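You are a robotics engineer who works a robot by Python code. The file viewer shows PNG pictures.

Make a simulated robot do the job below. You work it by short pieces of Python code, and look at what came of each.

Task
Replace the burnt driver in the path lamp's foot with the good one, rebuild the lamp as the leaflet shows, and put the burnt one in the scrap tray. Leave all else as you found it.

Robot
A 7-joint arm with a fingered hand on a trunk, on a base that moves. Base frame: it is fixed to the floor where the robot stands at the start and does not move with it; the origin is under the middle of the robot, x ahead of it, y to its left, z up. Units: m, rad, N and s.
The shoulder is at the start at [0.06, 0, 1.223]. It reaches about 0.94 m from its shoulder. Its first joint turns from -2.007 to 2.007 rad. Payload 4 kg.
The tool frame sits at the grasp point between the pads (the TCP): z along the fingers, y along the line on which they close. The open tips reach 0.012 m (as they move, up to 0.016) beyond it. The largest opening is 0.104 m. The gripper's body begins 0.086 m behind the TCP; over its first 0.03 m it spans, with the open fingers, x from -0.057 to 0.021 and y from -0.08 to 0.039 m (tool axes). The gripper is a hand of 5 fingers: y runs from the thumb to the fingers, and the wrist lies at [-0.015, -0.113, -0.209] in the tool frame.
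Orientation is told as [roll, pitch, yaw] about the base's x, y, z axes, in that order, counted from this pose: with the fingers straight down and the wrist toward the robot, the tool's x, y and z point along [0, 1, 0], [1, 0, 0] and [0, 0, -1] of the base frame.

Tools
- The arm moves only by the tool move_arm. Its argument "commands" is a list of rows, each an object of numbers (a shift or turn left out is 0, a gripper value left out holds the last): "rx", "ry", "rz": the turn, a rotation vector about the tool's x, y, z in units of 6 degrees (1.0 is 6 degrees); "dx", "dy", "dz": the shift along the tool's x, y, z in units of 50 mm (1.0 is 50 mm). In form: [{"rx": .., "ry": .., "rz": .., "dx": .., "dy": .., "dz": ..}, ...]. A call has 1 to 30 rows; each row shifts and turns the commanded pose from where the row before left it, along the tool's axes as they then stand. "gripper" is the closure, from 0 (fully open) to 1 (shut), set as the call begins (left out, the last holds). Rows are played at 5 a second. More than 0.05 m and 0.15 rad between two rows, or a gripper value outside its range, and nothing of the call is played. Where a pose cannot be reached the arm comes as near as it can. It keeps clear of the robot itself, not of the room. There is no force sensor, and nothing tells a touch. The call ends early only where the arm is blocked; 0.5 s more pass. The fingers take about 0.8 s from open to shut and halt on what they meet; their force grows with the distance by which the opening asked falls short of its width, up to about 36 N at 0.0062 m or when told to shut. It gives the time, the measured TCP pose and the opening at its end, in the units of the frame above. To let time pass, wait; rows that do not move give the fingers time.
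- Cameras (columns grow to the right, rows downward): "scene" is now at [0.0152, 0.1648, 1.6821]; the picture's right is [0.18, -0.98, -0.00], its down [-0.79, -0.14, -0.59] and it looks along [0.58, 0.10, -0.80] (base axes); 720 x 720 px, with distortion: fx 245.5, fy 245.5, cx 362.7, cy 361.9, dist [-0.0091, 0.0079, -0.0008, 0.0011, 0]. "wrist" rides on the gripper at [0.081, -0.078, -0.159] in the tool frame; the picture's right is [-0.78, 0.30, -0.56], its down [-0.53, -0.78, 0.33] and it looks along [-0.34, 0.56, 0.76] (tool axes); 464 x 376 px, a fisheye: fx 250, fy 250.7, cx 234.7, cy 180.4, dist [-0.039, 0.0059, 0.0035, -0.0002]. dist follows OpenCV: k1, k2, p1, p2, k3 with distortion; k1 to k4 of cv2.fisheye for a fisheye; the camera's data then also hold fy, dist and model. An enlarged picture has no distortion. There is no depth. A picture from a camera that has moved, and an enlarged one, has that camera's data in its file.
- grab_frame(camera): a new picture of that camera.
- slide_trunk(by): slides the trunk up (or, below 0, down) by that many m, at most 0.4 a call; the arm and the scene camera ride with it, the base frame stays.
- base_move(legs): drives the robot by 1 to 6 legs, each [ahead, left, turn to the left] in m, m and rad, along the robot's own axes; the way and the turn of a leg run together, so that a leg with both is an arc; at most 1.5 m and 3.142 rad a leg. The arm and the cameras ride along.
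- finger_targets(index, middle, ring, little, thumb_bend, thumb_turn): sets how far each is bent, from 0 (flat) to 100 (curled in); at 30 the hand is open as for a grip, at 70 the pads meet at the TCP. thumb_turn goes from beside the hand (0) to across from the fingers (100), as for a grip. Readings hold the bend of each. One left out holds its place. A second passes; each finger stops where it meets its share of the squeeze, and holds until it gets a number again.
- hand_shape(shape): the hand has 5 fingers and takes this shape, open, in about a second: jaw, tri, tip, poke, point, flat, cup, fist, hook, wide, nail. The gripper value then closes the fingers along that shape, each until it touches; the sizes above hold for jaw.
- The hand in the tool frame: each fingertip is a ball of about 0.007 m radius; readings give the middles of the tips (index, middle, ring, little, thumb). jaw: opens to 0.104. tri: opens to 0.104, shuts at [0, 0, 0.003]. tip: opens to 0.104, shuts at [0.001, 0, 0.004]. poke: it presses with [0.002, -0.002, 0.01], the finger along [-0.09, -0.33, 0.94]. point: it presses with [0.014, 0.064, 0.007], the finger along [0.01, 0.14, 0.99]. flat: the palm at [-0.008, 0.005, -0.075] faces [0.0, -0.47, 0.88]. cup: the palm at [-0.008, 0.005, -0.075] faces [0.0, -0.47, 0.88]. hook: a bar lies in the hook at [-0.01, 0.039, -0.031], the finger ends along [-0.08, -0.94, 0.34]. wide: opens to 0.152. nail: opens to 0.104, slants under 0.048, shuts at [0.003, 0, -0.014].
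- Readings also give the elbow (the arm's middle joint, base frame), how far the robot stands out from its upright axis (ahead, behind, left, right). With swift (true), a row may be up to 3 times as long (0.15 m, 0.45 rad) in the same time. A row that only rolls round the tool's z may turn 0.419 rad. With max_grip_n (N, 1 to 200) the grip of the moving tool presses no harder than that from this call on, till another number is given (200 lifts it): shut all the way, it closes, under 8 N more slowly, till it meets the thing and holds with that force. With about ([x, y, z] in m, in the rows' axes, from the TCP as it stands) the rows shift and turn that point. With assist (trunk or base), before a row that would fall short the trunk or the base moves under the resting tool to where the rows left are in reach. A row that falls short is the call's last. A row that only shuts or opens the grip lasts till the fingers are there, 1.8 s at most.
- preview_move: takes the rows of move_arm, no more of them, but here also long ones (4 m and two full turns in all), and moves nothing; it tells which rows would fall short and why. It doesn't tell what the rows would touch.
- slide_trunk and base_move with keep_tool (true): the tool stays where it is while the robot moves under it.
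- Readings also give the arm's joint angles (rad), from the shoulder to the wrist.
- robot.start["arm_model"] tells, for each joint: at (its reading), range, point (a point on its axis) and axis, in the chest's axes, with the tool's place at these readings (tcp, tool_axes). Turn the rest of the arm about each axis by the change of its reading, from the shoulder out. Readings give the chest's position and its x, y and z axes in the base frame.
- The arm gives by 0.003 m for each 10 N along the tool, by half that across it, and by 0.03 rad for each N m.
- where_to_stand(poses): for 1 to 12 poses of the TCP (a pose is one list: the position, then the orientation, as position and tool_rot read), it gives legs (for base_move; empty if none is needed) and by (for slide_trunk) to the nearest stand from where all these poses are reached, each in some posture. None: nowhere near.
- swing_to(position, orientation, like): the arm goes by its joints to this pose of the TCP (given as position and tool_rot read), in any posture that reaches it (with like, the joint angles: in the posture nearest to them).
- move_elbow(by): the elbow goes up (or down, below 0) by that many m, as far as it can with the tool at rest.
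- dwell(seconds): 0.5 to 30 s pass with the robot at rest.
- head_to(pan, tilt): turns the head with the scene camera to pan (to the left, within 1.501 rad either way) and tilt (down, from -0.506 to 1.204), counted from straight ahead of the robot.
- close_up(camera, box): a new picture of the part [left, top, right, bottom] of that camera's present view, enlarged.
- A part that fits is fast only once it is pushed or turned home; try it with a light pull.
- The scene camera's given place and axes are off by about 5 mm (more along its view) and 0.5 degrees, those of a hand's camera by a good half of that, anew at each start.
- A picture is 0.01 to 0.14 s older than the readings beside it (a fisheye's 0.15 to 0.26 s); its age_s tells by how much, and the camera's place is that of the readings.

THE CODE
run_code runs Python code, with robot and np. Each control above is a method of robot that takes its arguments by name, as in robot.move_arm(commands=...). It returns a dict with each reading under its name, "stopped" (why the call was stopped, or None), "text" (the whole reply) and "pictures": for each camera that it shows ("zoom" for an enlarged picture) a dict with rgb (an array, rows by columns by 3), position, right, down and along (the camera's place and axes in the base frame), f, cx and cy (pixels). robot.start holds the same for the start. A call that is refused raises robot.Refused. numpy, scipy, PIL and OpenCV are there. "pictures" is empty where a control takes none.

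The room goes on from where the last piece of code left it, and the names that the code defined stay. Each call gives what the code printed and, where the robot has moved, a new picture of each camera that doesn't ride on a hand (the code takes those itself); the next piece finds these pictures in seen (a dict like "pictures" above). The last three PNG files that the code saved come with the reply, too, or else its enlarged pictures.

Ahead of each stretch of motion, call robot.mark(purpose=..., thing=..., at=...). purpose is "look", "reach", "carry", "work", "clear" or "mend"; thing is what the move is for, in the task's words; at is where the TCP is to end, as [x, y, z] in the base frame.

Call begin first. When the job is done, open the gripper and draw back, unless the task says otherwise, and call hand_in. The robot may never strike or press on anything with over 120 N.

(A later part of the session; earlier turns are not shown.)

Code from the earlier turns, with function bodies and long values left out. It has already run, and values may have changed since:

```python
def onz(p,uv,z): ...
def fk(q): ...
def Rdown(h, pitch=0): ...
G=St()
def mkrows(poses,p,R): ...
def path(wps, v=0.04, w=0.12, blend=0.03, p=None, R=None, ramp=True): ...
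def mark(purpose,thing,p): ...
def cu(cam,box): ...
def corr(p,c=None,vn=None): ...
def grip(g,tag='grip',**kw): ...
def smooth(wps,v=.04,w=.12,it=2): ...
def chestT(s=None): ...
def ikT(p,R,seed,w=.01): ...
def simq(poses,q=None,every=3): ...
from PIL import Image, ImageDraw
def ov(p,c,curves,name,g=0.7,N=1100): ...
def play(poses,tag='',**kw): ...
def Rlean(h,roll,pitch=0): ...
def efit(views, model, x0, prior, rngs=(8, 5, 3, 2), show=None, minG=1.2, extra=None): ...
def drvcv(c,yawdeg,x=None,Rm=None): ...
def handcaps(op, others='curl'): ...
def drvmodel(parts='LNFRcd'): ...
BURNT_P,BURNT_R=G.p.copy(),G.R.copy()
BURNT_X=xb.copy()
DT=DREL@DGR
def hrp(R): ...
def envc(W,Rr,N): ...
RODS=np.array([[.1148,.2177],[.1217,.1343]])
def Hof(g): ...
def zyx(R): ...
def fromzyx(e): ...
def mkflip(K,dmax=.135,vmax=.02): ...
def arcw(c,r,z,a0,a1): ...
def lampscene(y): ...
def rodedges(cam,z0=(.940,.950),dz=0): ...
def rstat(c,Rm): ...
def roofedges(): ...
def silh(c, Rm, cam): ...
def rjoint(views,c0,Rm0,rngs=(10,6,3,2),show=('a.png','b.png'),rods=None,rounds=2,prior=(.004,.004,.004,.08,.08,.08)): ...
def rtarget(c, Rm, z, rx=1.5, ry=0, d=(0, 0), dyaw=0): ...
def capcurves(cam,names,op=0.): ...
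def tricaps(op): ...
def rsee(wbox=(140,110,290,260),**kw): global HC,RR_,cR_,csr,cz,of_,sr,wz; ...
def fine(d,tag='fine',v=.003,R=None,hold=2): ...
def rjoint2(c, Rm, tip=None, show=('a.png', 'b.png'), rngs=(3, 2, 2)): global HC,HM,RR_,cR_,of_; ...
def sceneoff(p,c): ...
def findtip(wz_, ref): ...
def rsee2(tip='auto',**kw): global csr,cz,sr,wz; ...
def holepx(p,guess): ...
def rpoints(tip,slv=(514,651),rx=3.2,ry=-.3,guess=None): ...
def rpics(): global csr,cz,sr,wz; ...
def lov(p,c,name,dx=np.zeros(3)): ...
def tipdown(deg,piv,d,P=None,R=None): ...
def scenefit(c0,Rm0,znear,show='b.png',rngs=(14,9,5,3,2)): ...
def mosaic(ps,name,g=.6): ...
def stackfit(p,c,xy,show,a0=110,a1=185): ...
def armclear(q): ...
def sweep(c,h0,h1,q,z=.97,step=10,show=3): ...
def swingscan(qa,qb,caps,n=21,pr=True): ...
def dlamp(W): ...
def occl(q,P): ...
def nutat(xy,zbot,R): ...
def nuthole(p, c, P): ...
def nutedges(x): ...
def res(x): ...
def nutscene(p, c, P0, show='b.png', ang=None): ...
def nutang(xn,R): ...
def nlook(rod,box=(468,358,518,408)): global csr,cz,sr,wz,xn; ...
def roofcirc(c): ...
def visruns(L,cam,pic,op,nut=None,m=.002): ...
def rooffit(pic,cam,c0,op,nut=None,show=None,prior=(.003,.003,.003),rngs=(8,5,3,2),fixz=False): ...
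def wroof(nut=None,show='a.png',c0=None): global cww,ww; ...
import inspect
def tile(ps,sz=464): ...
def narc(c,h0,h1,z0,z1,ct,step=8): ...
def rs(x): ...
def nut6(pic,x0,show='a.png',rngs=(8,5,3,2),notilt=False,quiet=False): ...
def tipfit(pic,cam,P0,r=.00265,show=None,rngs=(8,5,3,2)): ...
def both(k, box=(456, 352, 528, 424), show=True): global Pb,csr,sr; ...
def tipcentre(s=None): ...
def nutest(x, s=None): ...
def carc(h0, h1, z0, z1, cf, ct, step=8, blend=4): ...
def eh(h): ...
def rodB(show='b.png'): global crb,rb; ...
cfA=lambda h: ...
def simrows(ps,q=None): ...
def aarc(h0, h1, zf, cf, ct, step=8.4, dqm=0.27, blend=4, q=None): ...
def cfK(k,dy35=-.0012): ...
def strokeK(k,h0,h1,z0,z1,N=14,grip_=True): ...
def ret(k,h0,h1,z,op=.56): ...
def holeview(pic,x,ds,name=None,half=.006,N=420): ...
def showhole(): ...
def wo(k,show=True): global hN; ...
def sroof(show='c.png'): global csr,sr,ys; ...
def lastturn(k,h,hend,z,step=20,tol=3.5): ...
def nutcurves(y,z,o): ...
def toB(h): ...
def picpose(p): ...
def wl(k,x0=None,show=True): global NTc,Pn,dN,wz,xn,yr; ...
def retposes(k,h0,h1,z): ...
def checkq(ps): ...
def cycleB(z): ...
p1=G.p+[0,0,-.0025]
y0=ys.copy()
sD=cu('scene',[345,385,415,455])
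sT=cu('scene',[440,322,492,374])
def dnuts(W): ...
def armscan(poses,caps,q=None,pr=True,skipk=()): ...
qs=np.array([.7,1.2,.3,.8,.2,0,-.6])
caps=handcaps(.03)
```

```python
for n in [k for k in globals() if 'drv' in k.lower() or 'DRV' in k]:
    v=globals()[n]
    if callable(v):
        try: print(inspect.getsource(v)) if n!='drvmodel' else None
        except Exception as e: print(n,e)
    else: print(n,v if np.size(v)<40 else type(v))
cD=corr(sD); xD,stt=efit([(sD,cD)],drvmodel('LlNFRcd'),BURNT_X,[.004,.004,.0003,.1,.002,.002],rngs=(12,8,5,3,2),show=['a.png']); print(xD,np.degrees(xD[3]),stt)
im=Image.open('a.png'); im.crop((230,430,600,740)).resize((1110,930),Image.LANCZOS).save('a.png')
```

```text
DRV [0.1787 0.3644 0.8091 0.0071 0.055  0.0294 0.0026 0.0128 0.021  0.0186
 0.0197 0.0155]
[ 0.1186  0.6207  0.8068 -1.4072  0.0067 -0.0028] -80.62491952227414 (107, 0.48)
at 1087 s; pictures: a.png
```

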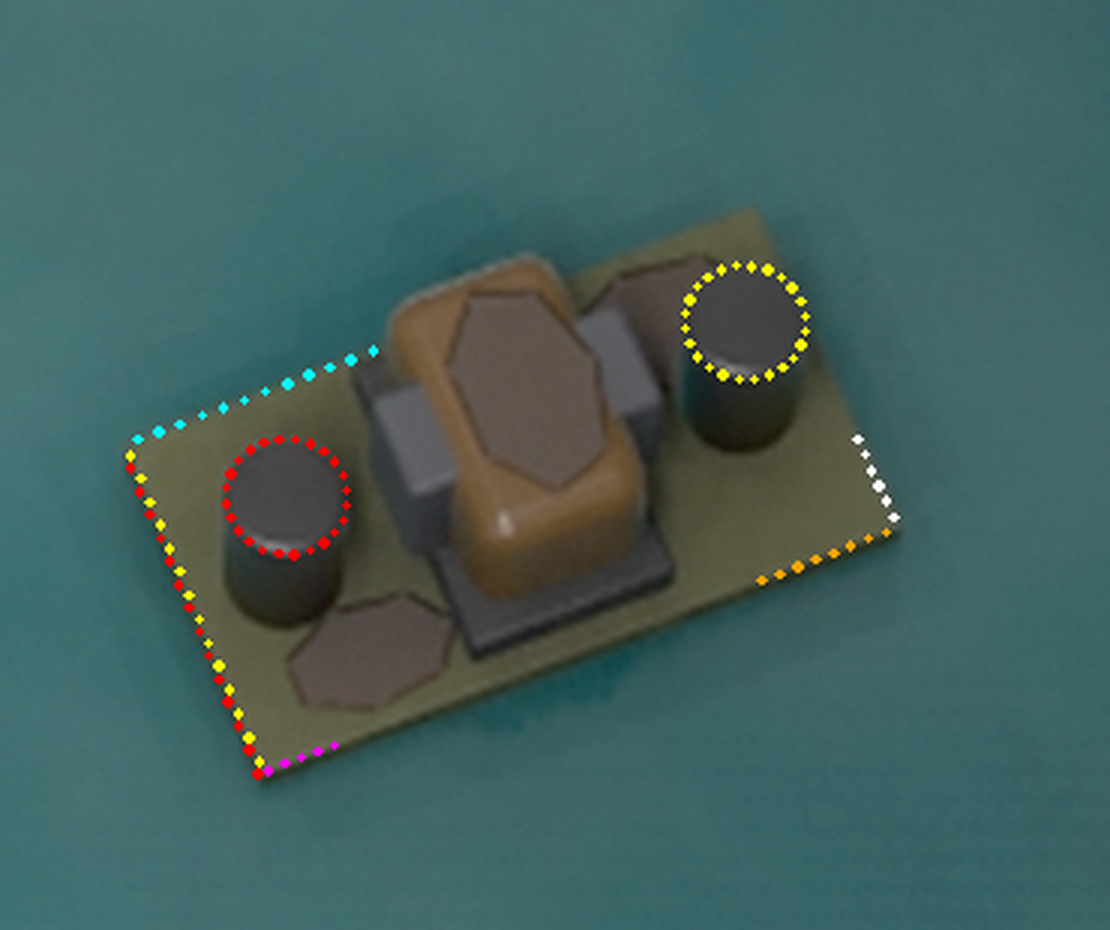

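```python
hD=9.4; RD=Rdown(hD,5); pD=np.array([.1152,.6230,.820])
def toD():
    return smooth([(G.p+[0,0,.012],G.R,.012),(G.p+[0,.008,.04],Rdown(-150),.025),([.12,.36,1.02],Rdown(-80)),([.115,.57,.93],Rdown(-10,3)),(pD+[0,0,.03],RD,.025)],v=.045,w=.135)
ps=toD(); print(len(ps)); qD,_=armscan(ps[2:],tricaps(.045)); simq(ps,every=2)
RT_=Rdown(-25,5); pT=np.array([.378,.122,.823])
ps2=path([(pD+[0,0,.03],RD),([.15,.45,.99],Rdown(0,5)),([.22,.22,1.02],Rdown(-12,5)),([.33,.125,.97],Rdown(-22,5)),(pT+[-.005,0,.06],RT_),(pT,RT_)],v=.04,w=.12,p=pD,R=RD)
armscan(ps2[1:],tricaps(.02),qD); simq(ps2,qD,every=2)
```

```text
26
  ik 0.0001 dq 0.16 q [-0.7   1.08 -0.19  2.25 -0.1  -0.91  0.22] el [0.04 0.66 1.39] {'table': (33.9, 'ttip', 23), 'lamp': (36.9, 'ttip', 0), 'rods': (29.0, 'itip', 0), 'nuts': (19.5, 'itip', 0)}
0 [0.119 0.135 0.976] [-0.26  1.54 -1.39  1.09  0.81  1.43  1.62] 0.0 elb [0.09 0.52 1.23] wr [0.22 0.19 1.18]
2 [0.119 0.152 1.   ] [-0.37  1.48 -1.41  1.22  0.79  1.34  1.47] 0.0 elb [0.09 0.55 1.25] wr [0.21 0.22 1.21]
4 [0.12  0.194 1.009] [-0.55  1.42 -1.4   1.46  0.79  1.14  1.24] 0.0 elb [0.08 0.62 1.27] wr [0.19 0.29 1.22]
6 [0.12  0.24  1.012] [-0.73  1.35 -1.37  1.68  0.82  0.93  1.02] 0.0 elb [0.06 0.67 1.3 ] wr [0.16 0.35 1.22]
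8 [0.12  0.287 1.015] [-0.89  1.25 -1.32  1.86  0.84  0.73  0.8 ] 0.0 elb [0.03 0.72 1.33] wr [0.13 0.4  1.22]
10 [0.12  0.334 1.018] [-1.01  1.11 -1.26  2.01  0.86  0.53  0.58] 0.0 elb [-0.    0.74  1.38] wr [0.1  0.45 1.23]
12 [0.119 0.379 1.011] [-1.08  0.93 -1.13  2.13  0.88  0.28  0.37] 0.0 elb [-0.04  0.74  1.43] wr [0.07 0.48 1.22]
14 [0.118 0.424 0.992] [-0.99  0.73 -0.85  2.24  0.79 -0.03  0.24] 0.0 elb [-0.06  0.69  1.48] wr [0.04 0.51 1.2 ]
16 [0.117 0.469 0.973] [-0.83  0.65 -0.56  2.31  0.55 -0.28  0.26] 0.0 elb [-0.06  0.65  1.5 ] wr [0.02 0.54 1.18]
18 [0.116 0.514 0.954] [-0.74  0.67 -0.38  2.36  0.33 -0.46  0.29] 0.0 elb [-0.05  0.64  1.5 ] wr [0.   0.56 1.16]
20 [0.115 0.556 0.933] [-0.71  0.75 -0.28  2.37  0.13 -0.61  0.28] 0.0 elb [-0.03  0.63  1.48] wr [-0.01  0.57  1.14]
22 [0.115 0.589 0.9  ] [-0.7   0.88 -0.22  2.34  0.02 -0.75  0.27] 0.0 elb [-0.    0.64  1.45] wr [-0.01  0.58  1.1 ]
24 [0.115 0.614 0.864] [-0.69  1.02 -0.19  2.28 -0.09 -0.88  0.23] 0.0 elb [0.03 0.65 1.4 ] wr [-0.01  0.58  1.06]
25 [0.115 0.623 0.85 ] [-0.7   1.08 -0.19  2.25 -0.1  -0.91  0.22] 0.0 elb [0.04 0.66 1.39] wr [-0.01  0.59  1.05]
  ik 0.0001 dq 0.18 q [ 0.12  1.65 -0.59  0.53 -1.81 -0.45  2.25] el [0.05 0.39 1.19] {'table': (8.0, 'ttip', 20), 'leaf': (30.0, 'cam', 20), 'scrap': (-7.5, 'ttip', 20), 'lamp': (42.1, 'wrist', 20)}
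0 [0.115 0.623 0.839] [-0.7   1.11 -0.18  2.23 -0.09 -0.93  0.22] 0.0 elb [0.04 0.66 1.38] wr [-0.01  0.59  1.04]
2 [0.125 0.572 0.891] [-0.58  0.93 -0.25  2.3  -0.27 -0.84  0.26] 0.0 elb [0.02 0.61 1.43] wr [-0.    0.54  1.09]
4 [0.137 0.513 0.939] [-0.42  0.75 -0.3   2.3  -0.51 -0.7   0.35] 0.0 elb [-0.02  0.57  1.48] wr [0.01 0.49 1.14]
6 [0.149 0.454 0.987] [-0.25  0.59 -0.3   2.25 -0.8  -0.56  0.53] 0.0 elb [-0.06  0.53  1.51] wr [0.02 0.44 1.19]
8 [0.171 0.382 0.999] [-0.08  0.62 -0.29  2.09 -1.07 -0.51  0.75] 0.0 elb [-0.06  0.5   1.51] wr [0.04 0.37 1.2 ]
10 [0.193 0.309 1.008] [ 0.03  0.68 -0.3   1.91 -1.32 -0.51  1.01] 0.0 elb [-0.06  0.47  1.5 ] wr [0.06 0.31 1.21]
12 [0.215 0.235 1.018] [ 0.09  0.77 -0.36  1.7  -1.53 -0.55  1.28] 0.0 elb [-0.04  0.45  1.47] wr [0.08 0.25 1.22]
14 [0.263 0.182 1.   ] [ 0.09  0.94 -0.4   1.43 -1.62 -0.53  1.52] 0.0 elb [-0.01  0.43  1.43] wr [0.13 0.2  1.2 ]
16 [0.319 0.135 0.975] [ 0.08  1.16 -0.49  1.1  -1.74 -0.54  1.86] 0.0 elb [0.03 0.41 1.36] wr [0.19 0.17 1.17]
18 [0.357 0.123 0.915] [ 0.08  1.38 -0.53  0.84 -1.77 -0.5   2.06] 0.0 elb [0.05 0.4  1.29] wr [0.23 0.16 1.11]
20 [0.376 0.122 0.842] [ 0.11  1.6  -0.57  0.59 -1.8  -0.45  2.21] 0.0 elb [0.05 0.39 1.21] wr [0.25 0.16 1.04]
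21 [0.378 0.122 0.823] [ 0.12  1.65 -0.59  0.53 -1.81 -0.45  2.25] 0.0 elb [0.05 0.39 1.19] wr [0.25 0.16 1.02]
at 1087 s; pictures: none, as the robot has not moved
```

```python
ps=[(G.p.copy(),G.R.copy())]*2+toD(); ps=ps+[ps[-1]]; print(len(ps))
mark('reach','burnt driver',pD)
play(ps,'to driver',gripper=.58)
wd=cu('wrist',[150,150,290,290]); cd=corr(wd)
x0=xD.copy(); x0[:2]+=[-.002,.003]; x0[2]+=.002
ov(wd,cd,drvcv(x0[:3],np.degrees(x0[3])),'a.png')
sT=cu('scene',[440,322,492,374]); Image.fromarray(sT['rgb']).resize((1100,1100),Image.LANCZOS).save('b.png')
```

```text
29
to driver t 1093.6 stop None pos [0.1156 0.6251 0.8505] err mm [0.4 2.1 0.5] rot [-0.33 -0.1  -0.04] open 0.0447 q [-0.6   1.06 -0.08  2.26 -0.05 -0.91  0.09] elb [0.04 0.62 1.39]
at 1094 s; pictures: scene, a.png, b.png
```

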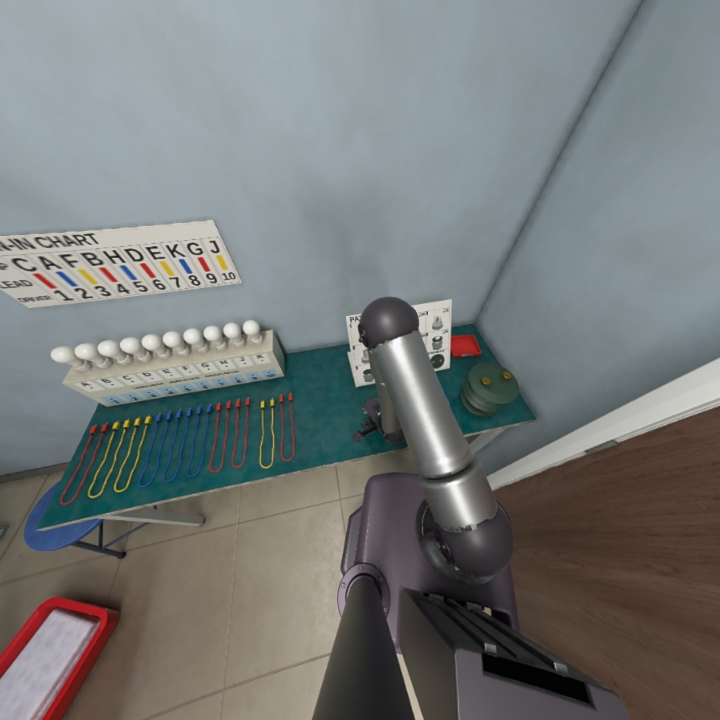

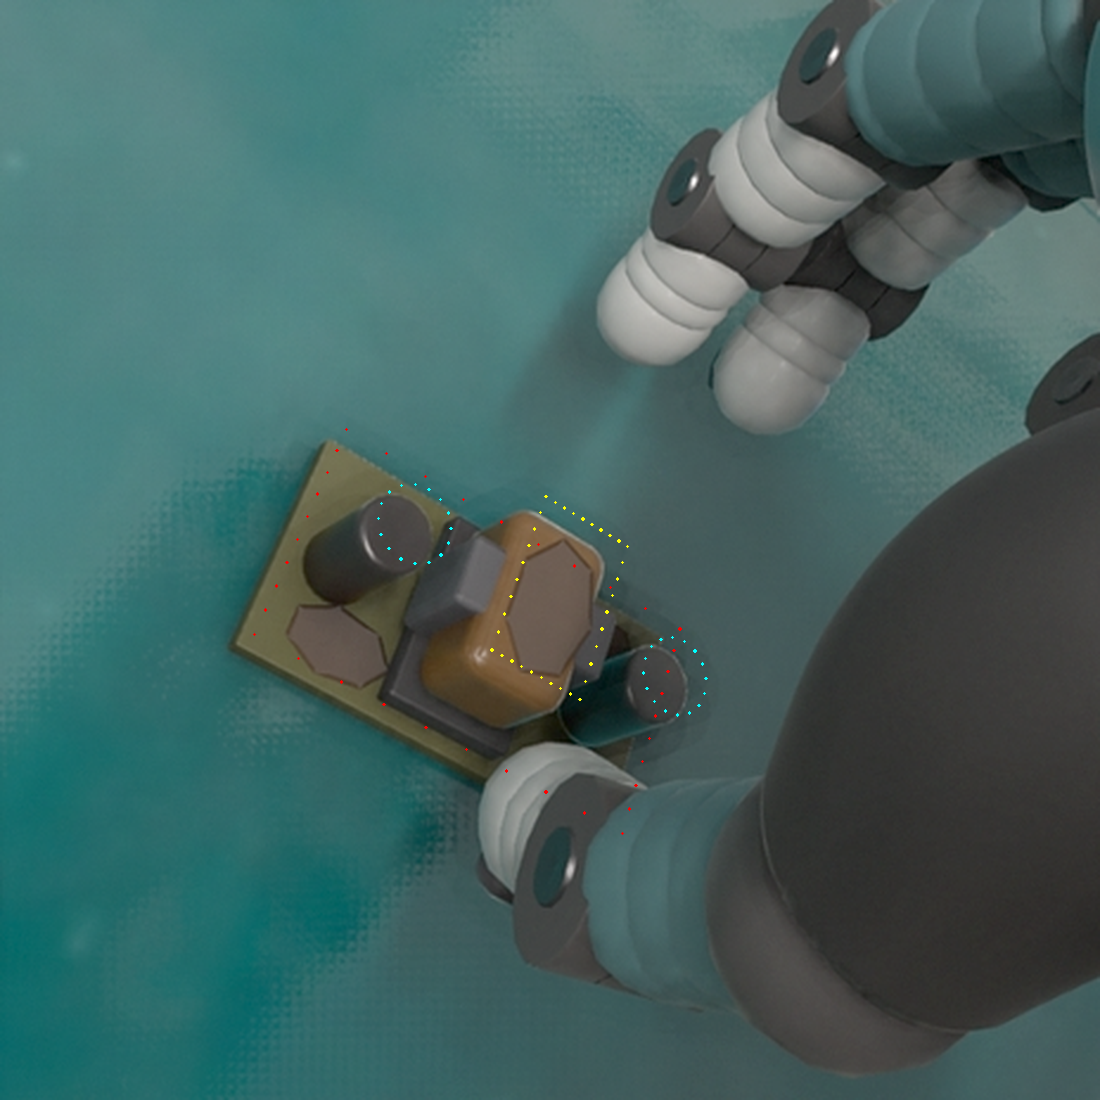

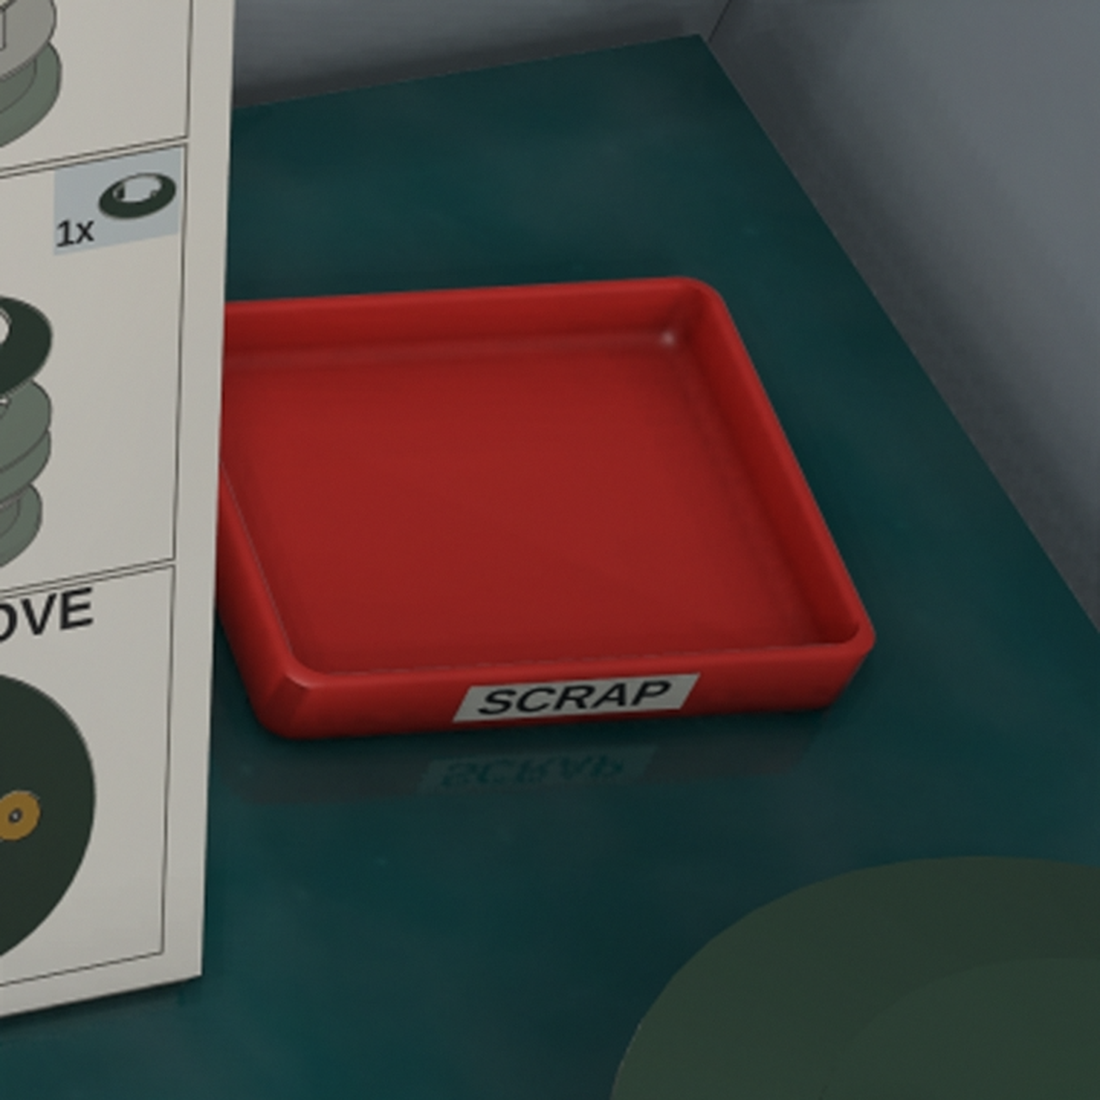

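```python
x0=xD.copy(); x0[:3]=[.1148,.6250,.8075]
xw,stt=efit([(wd,cd)],drvmodel('LlcdF'),x0,[.004,.004,.003,.1,.003,.003],rngs=(10,6,3,2),show=['a.png']); Pm,Rm_=picpose(wd)
print(xw[:3],np.degrees(xw[3]),stt,'TCP',Pm.round(4),'rel',((xw[:3]-Pm)*1e3).round(1))
cT=corr(sT); k_=720/1100
for z in (.818,.821,.824):
    print(z,[onz(cT,(u*k_,v*k_),z)[:2].round(4).tolist() for u,v in [(290,690),(882,648),(712,274)]])
print('foot',[onz(cT,(u*k_,v*k_),.803)[:2].round(4).tolist() for u,v in [(268,742),(834,708)]])
print('leaflet corner',onz(cT,(201*k_,975*k_),.803).round(4))
```

```text
[0.1162 0.6241 0.8053] -80.2178640324221 (87, 0.5) TCP [0.1145 0.6254 0.8497] rel [  1.7  -1.2 -44.4]
0.818 [[0.3448, 0.1831], [0.3281, 0.0546], [0.4355, 0.0384]]
0.821 [[0.3428, 0.185], [0.3262, 0.0569], [0.4332, 0.0408]]
0.824 [[0.3408, 0.1869], [0.3242, 0.0593], [0.4309, 0.0432]]
foot [[0.3426, 0.1845], [0.3249, 0.0613]]
leaflet corner [0.2888 0.2242 0.803 ]
at 1094 s; pictures: a.png
```

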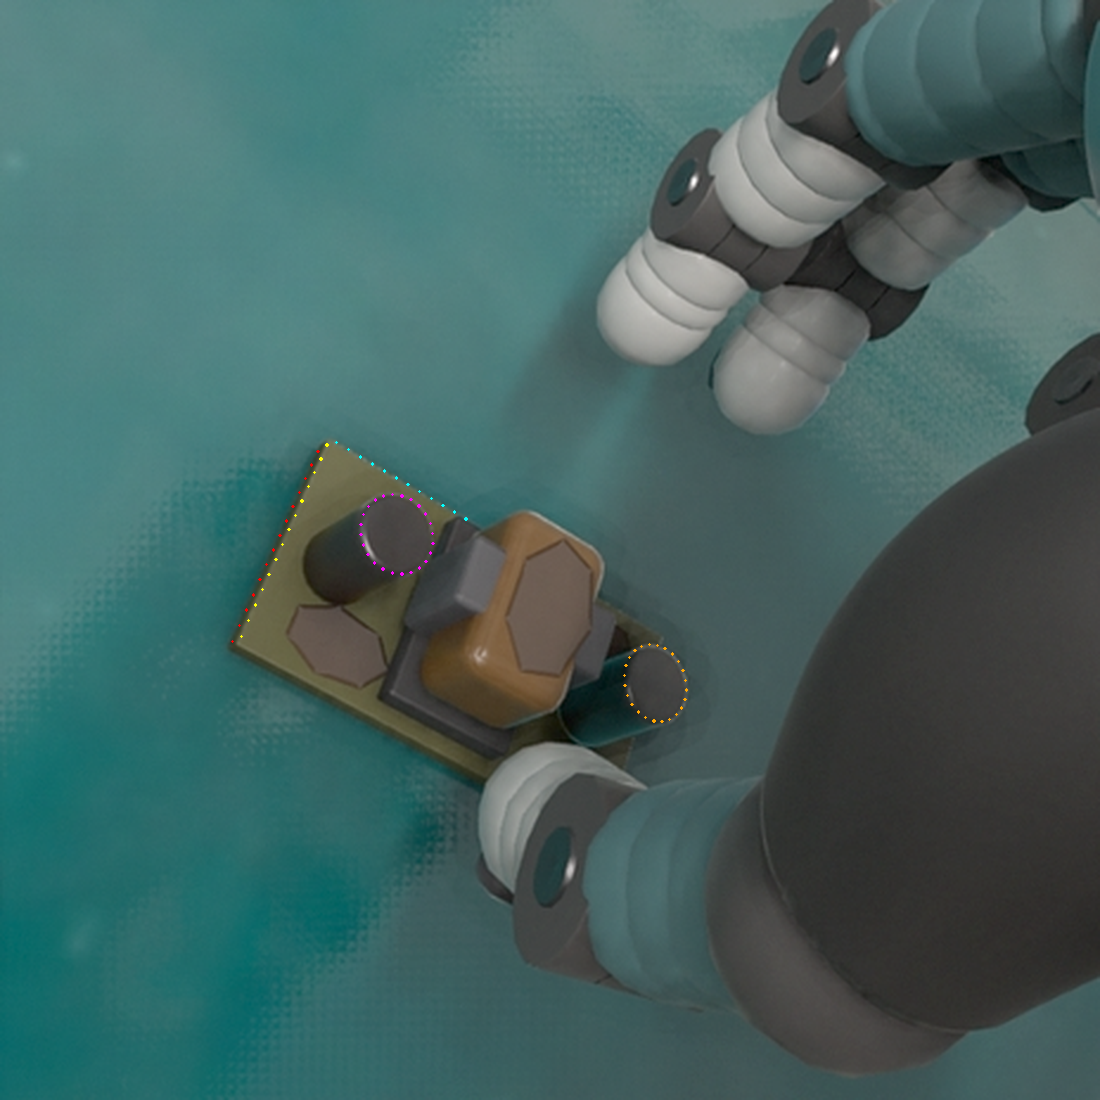

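```python
pg=G.p+[.0017,-.0012,-.0304]; mark('reach','burnt driver',pg)
ps=path([(np.r_[pg[:2],.836],G.R,.008),(pg,G.R,.006)]); play(ps,'down')
wd=cu('wrist',[150,150,290,290]); cd=corr(wd); Pm,Rm_=picpose(wd)
xw2,stt=efit([(wd,cd)],drvmodel('LlcF'),xw,[.003,.003,.001,.05,.003,.003],rngs=(12,8,5,3,2),show=['a.png']); rel=Rm_.T@(xw2[:3]+[0,0,.0105]-Pm); print('coil in tool',(rel*1e3).round(1),stt)
if np.abs(rel[:2]).max()<.0028 and abs(rel[2]-.0035)<.0035:
    grip(1.0,max_grip_n=9)
    wd=cu('wrist',[150,150,290,290]); Image.fromarray(wd['rgb']).resize((928,928),Image.LANCZOS).save('b.png')
```

```text
down t 1095.2 stop None pos [0.119  0.6228 0.8202] err mm [2.1 1.  0.6] rot [-0.22 -0.08 -0.03] open 0.0447 q [-0.6   1.17 -0.08  2.19 -0.05 -0.95  0.09] elb [0.06 0.62 1.36]
coil in tool [ 0.6 -2.   3. ] (64, 0.21)
grip t 1097.1 stop None pos [0.119  0.6226 0.82  ] err mm [2.1 0.8 0.4] rot [-0.22 -0.08 -0.03] open 0.0177 q [-0.6   1.17 -0.08  2.19 -0.05 -0.95  0.09] elb [0.06 0.62 1.36]
   tips [[0.0091, 0.0117, 0.0039], [-0.0095, 0.0164, 0.0043], [-0.0241, -0.007, -0.0576], [-0.0353, -0.0083, -0.0641], [-0.0008, -0.0166, 0.0032]] [67.0, 63.0, 97.0, 98.0, 62.0, 100.0]
at 1097 s; pictures: scene, a.png, b.png
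```

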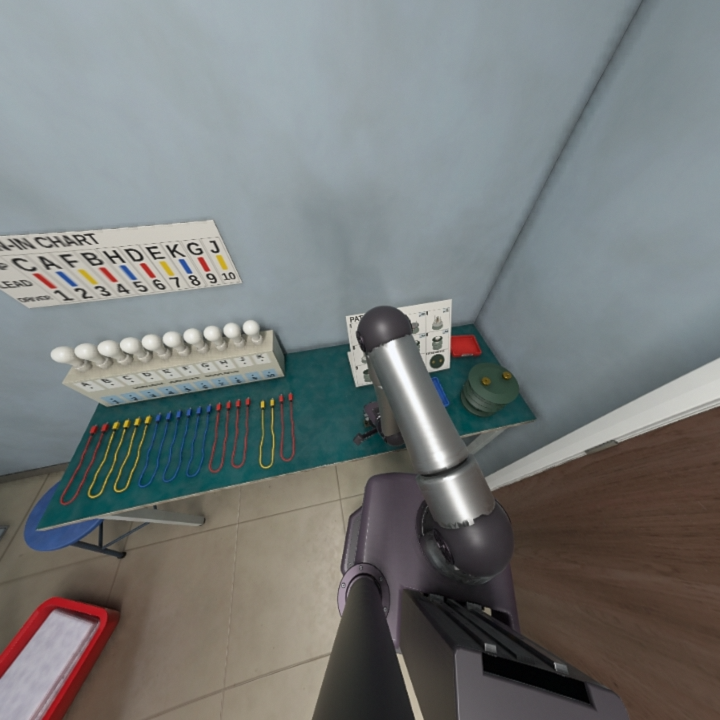

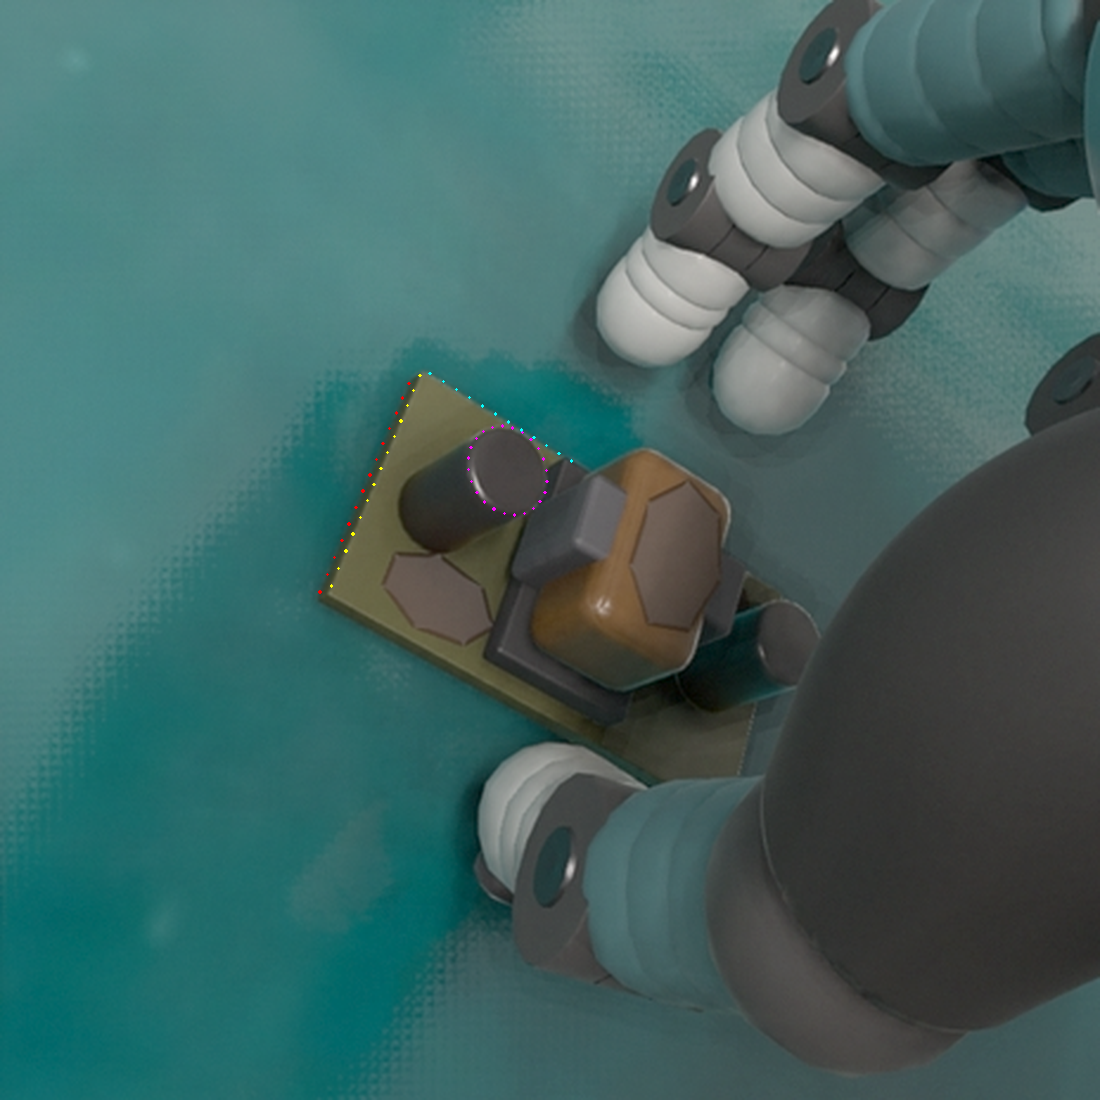

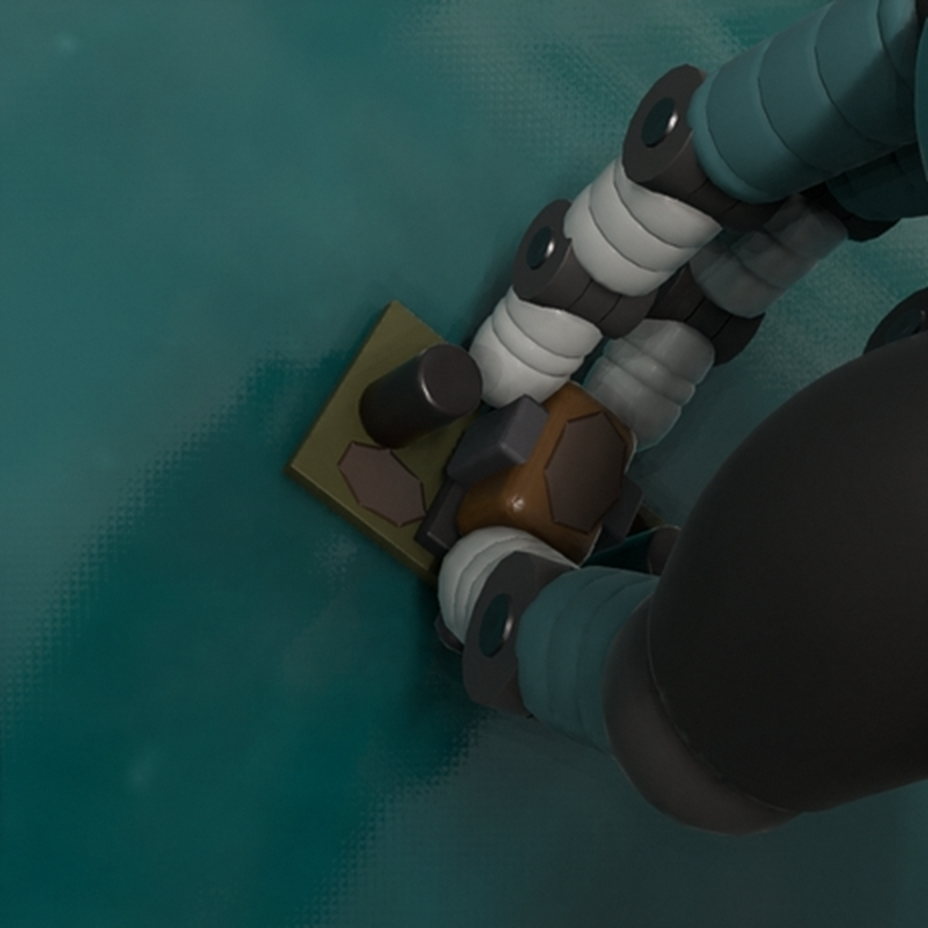

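```python
def dtool(xi,show='a.png',rngs=(12,8,5,3,2),parts='LlcF'):
    global wd,cd,Pm,Rm_
    wd=cu('wrist',[150,150,290,290]); cd=corr(wd); Pm,Rm_=picpose(wd)
    x,stt=efit([(wd,cd)],drvmodel(parts),xi,[.003,.003,.002,.15,.08,.08],rngs=rngs,show=[show])
    print('  driver',x[:3].round(4),'yaw %.1f'%np.degrees(x[3]),'tilt',np.degrees(x[4:]).round(1),stt,'in tool',(Rm_.T@(x[:3]-Pm)*1e3).round(1)); return x
xi=xw2.copy(); xi[3]-=np.radians(9); xi[:2]+=[.001,-.001]; xg=dtool(xi,'b.png'); dg=xg[:3]-Pm
pT=np.array([.381,.117,.8235]); RT_=Rdown(-20,5)
mark('carry','burnt driver',pT)
play(path([(G.p+[0,0,.025],G.R,.008)]),'lift')
xi=xg.copy(); xi[2]+=.025; xl=dtool(xi)
```

```text
driver [0.1162 0.623  0.8068] yaw -88.8 tilt [ 0.6 -1. ] (62, 0.21) in tool [-1.  -2.  13.3]
lift t 1098.6 stop None pos [0.1152 0.6215 0.8458] err mm [-1.7 -0.3  1.2] rot [-0.22 -0.08 -0.03] open 0.0156 q [-0.59  1.08 -0.08  2.24 -0.06 -0.92  0.09] elb [0.05 0.62 1.39]
  driver [0.1158 0.6215 0.8301] yaw -89.1 tilt [ 1.4 -1.9] (59, 0.25) in tool [-1.2 -1.9 14. ]
at 1099 s; pictures: scene, b.png, a.png
```

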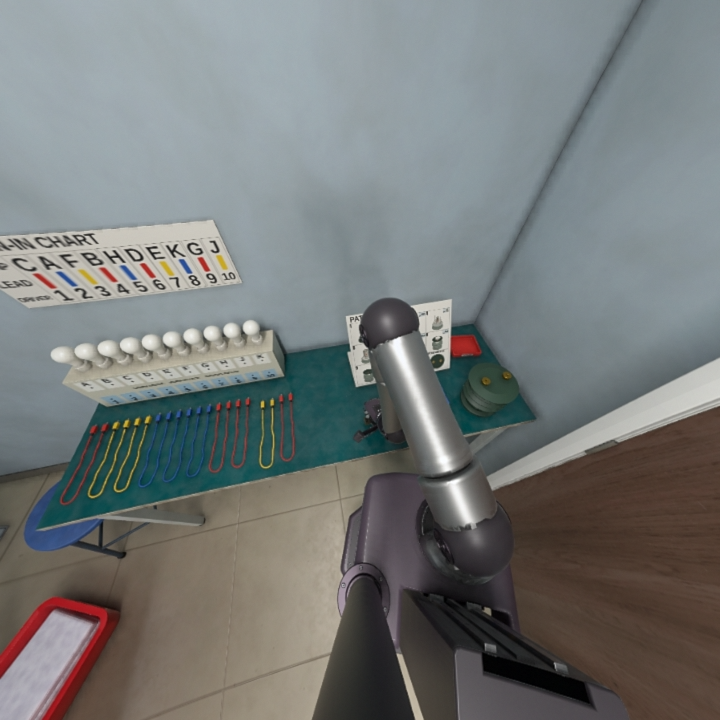

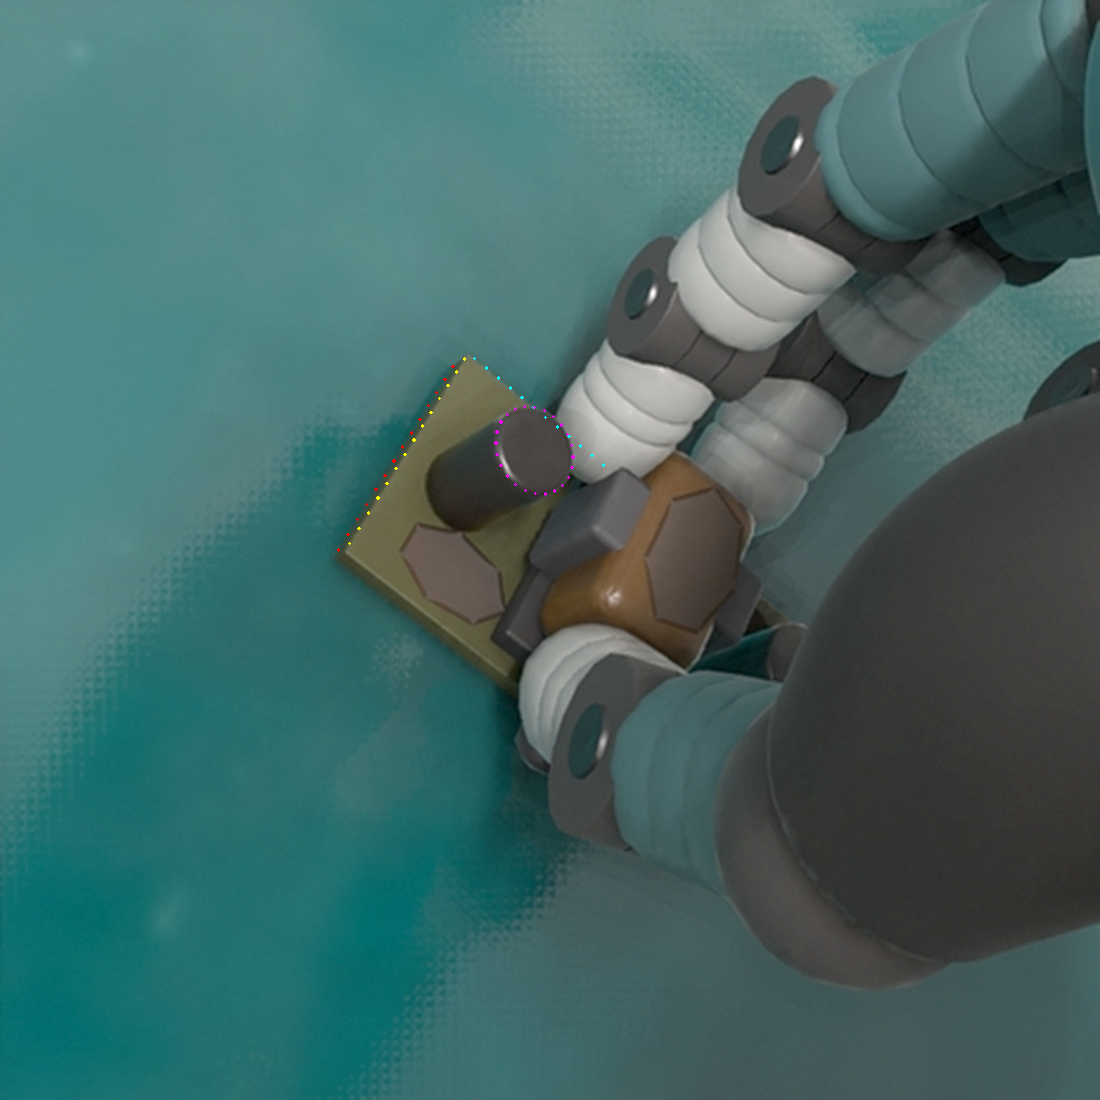

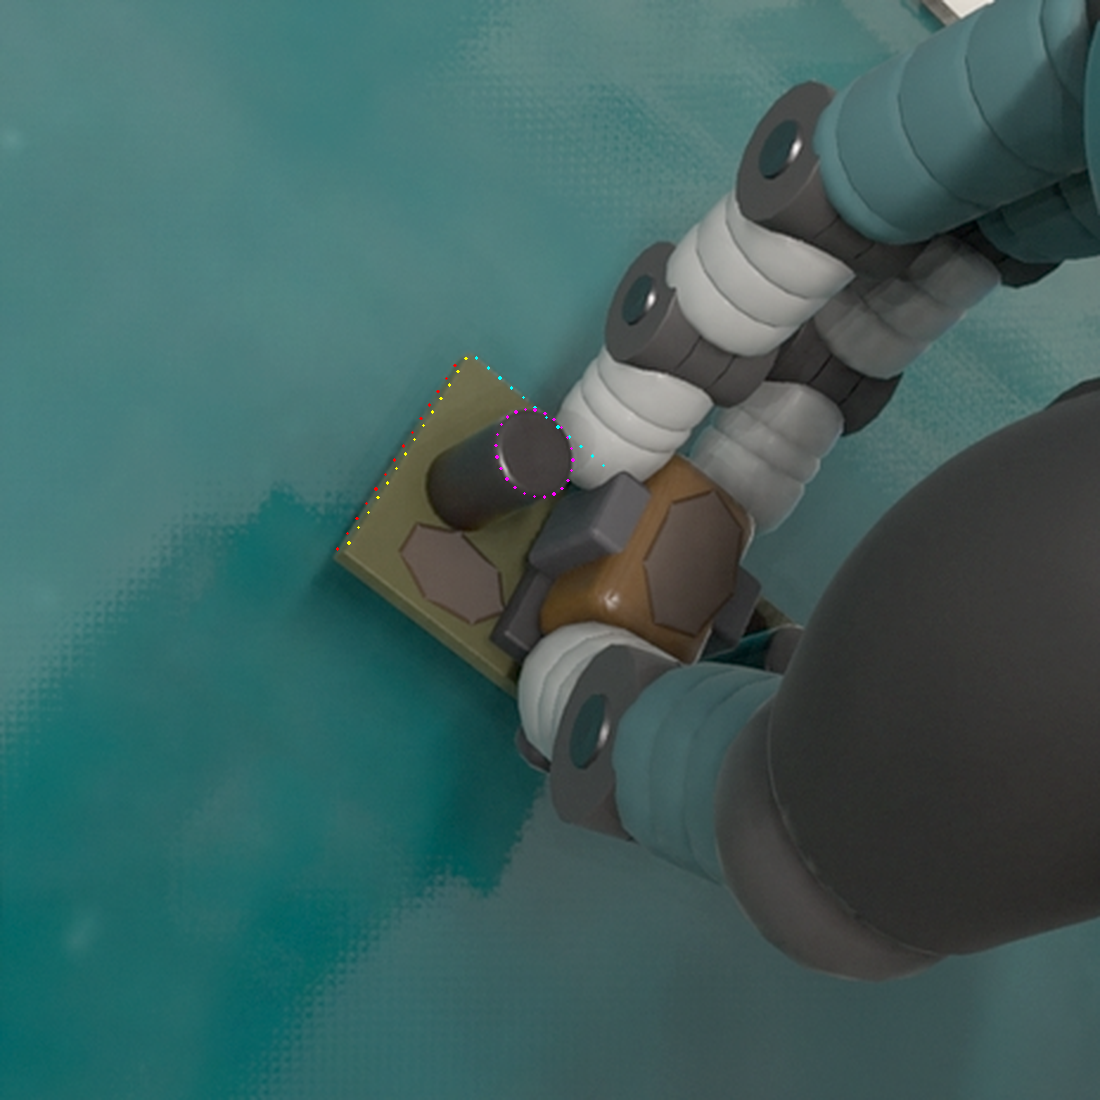

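```python
RT_=Rdown(-18,5); pT=np.array([.380,.118,.8235])
Pc,Rr,N=tricaps(.018); dp=np.array([[a,b,.015] for a in (-.026,-.013,0,.013,.026) for b in (-.014,0,.014)])
capsD=(np.vstack([Pc,dp]),np.r_[Rr,np.full(len(dp),.005)],np.r_[N,['drv']*len(dp)])
ps=smooth([([.15,.45,.99],Rdown(3,5)),([.21,.24,1.025],Rdown(-6,5)),([.32,.125,.985],Rdown(-15,5)),(pT+[-.006,0,.075],RT_,.03),(pT+[0,0,.025],RT_,.02)],v=.04,w=.12); ps=ps+[ps[-1]]
print(len(ps)); q_,w_=armscan(ps,capsD); armscan([(pT,RT_)]*2,tricaps(.037),q_)
r=robot.preview_move(commands=mkrows(ps+[(pT,RT_)],G.p,G.R)); print(r['text'])
if 'every row is in reach' in r['text'] and min(w_[k][0] for k in ('leaf','lamp','nuts','wall'))>22:
    play(ps,'carry'); wf=cu('wrist',[110,100,350,340]); Image.fromarray(wf['rgb']).resize((928,928),Image.LANCZOS).save('a.png')
```

```text
24
  ik 0.0001 dq 0.17 q [ 0.18  1.61 -0.48  0.49 -1.9  -0.53  2.14] el [0.04 0.37 1.21] {'table': (24.3, 'drv', 22), 'leaf': (53.7, 'cam', 22), 'scrap': (8.3, 'drv', 22), 'lamp': (54.1, 'drv', 12)}
  ik 0.0 dq 0.0 q [ 0.2   1.69 -0.5   0.4  -1.91 -0.53  2.17] el [0.03 0.37 1.18] {'table': (7.8, 'ttip', 0), 'leaf': (41.1, 'cam', 0), 'scrap': (-7.5, 'ttip', 0), 'lamp': (43.9, 'wrist', 0)}
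every row is in reach
fingertips at the last pose, as now bent (base frame): [[0.965, 0.118, 0.821], [0.977, 0.104, 0.822], [0.96, 0.078, 0.888], [0.964, 0.067, 0.894], [0.944, 0.098, 0.819]]
carry t 1103.8 stop None pos [0.3793 0.1179 0.8482] err mm [-0.7 -0.1 -0.3] rot [ 0.18  0.2  -0.28] open 0.0164 q [ 0.19  1.59 -0.43  0.53 -1.94 -0.51  2.12] elb [0.04 0.37 1.22]
at 1104 s; pictures: scene, a.png
```

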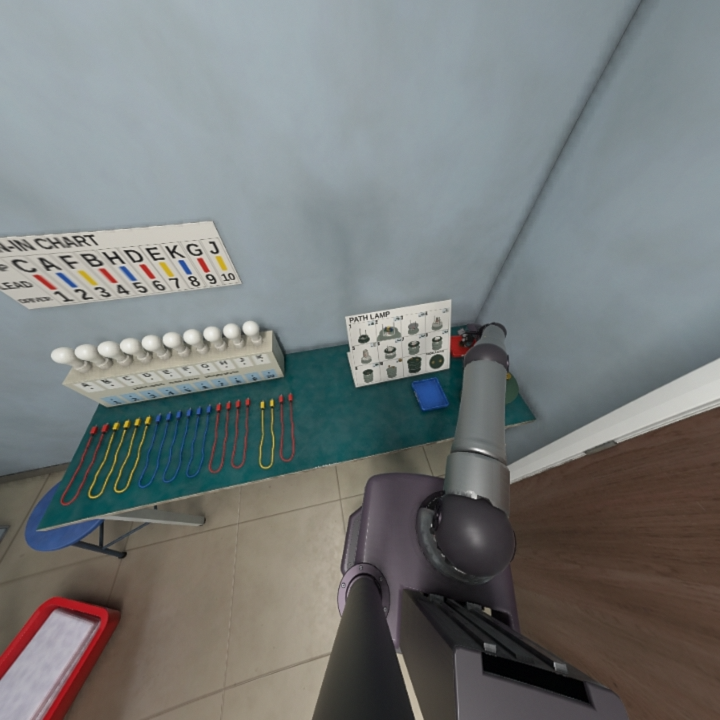

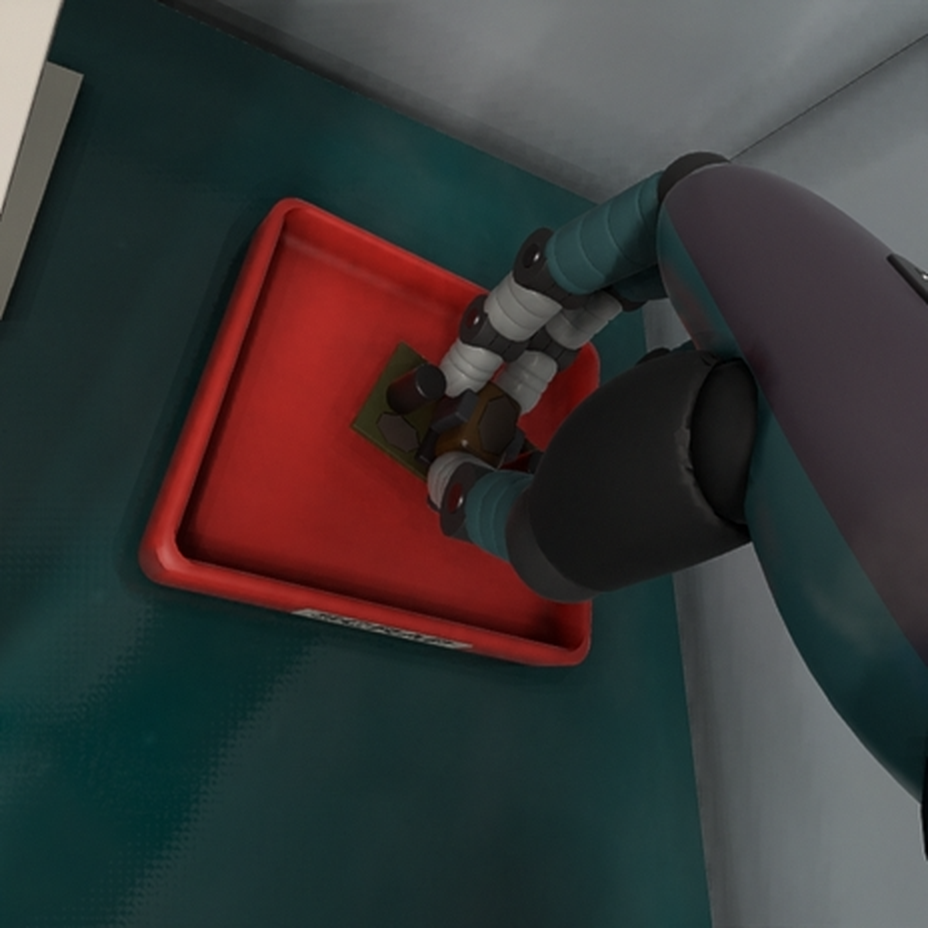

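```python
cw_=corr(wf); print([onz(cw_,(u/2,v/2),.821)[:2].round(4).tolist() for u,v in [(160,560),(578,652),(288,205)]], picpose(wf)[0].round(4))
Pm,Rm_=picpose(wf); xi=xl.copy(); xi[:3]=Pm+Rm_@np.array([-.0012,-.0019,.014]); xi[3]-=np.radians(27.4); xi[4:]=0; xa=dtool(xi,'b.png',rngs=(8,5,3,2))
ps=path([(np.r_[pT[:2],.831],RT_,.008),(np.r_[pT[:2],.8225],RT_,.003)]); play(ps+[ps[-1]],'set down')
xi=xa.copy(); xi[2]-=.0255; xb=dtool(xi,rngs=(8,5,3,2))
```

```text
[[0.3445, 0.1856], [0.3284, 0.0645], [0.4466, 0.1696]] [0.3815 0.119  0.8479]
  driver [0.3797 0.1182 0.8359] yaw -115.3 tilt [-0.1 -0.8] (63, 0.41) in tool [-1.3 -2.5 11.8]
set down t 1105.6 stop None pos [0.381  0.1186 0.8241] err mm [1.  0.6 1.6] rot [ 0.17  0.14 -0.28] open 0.0171 q [ 0.2   1.67 -0.44  0.45 -1.94 -0.5   2.14] elb [0.03 0.37 1.19]
  driver [0.3785 0.118  0.8107] yaw -116.1 tilt [ 0.3 -0.8] (64, 0.2) in tool [-1.5 -2.  13. ]
at 1106 s; pictures: scene, b.png, a.png
```

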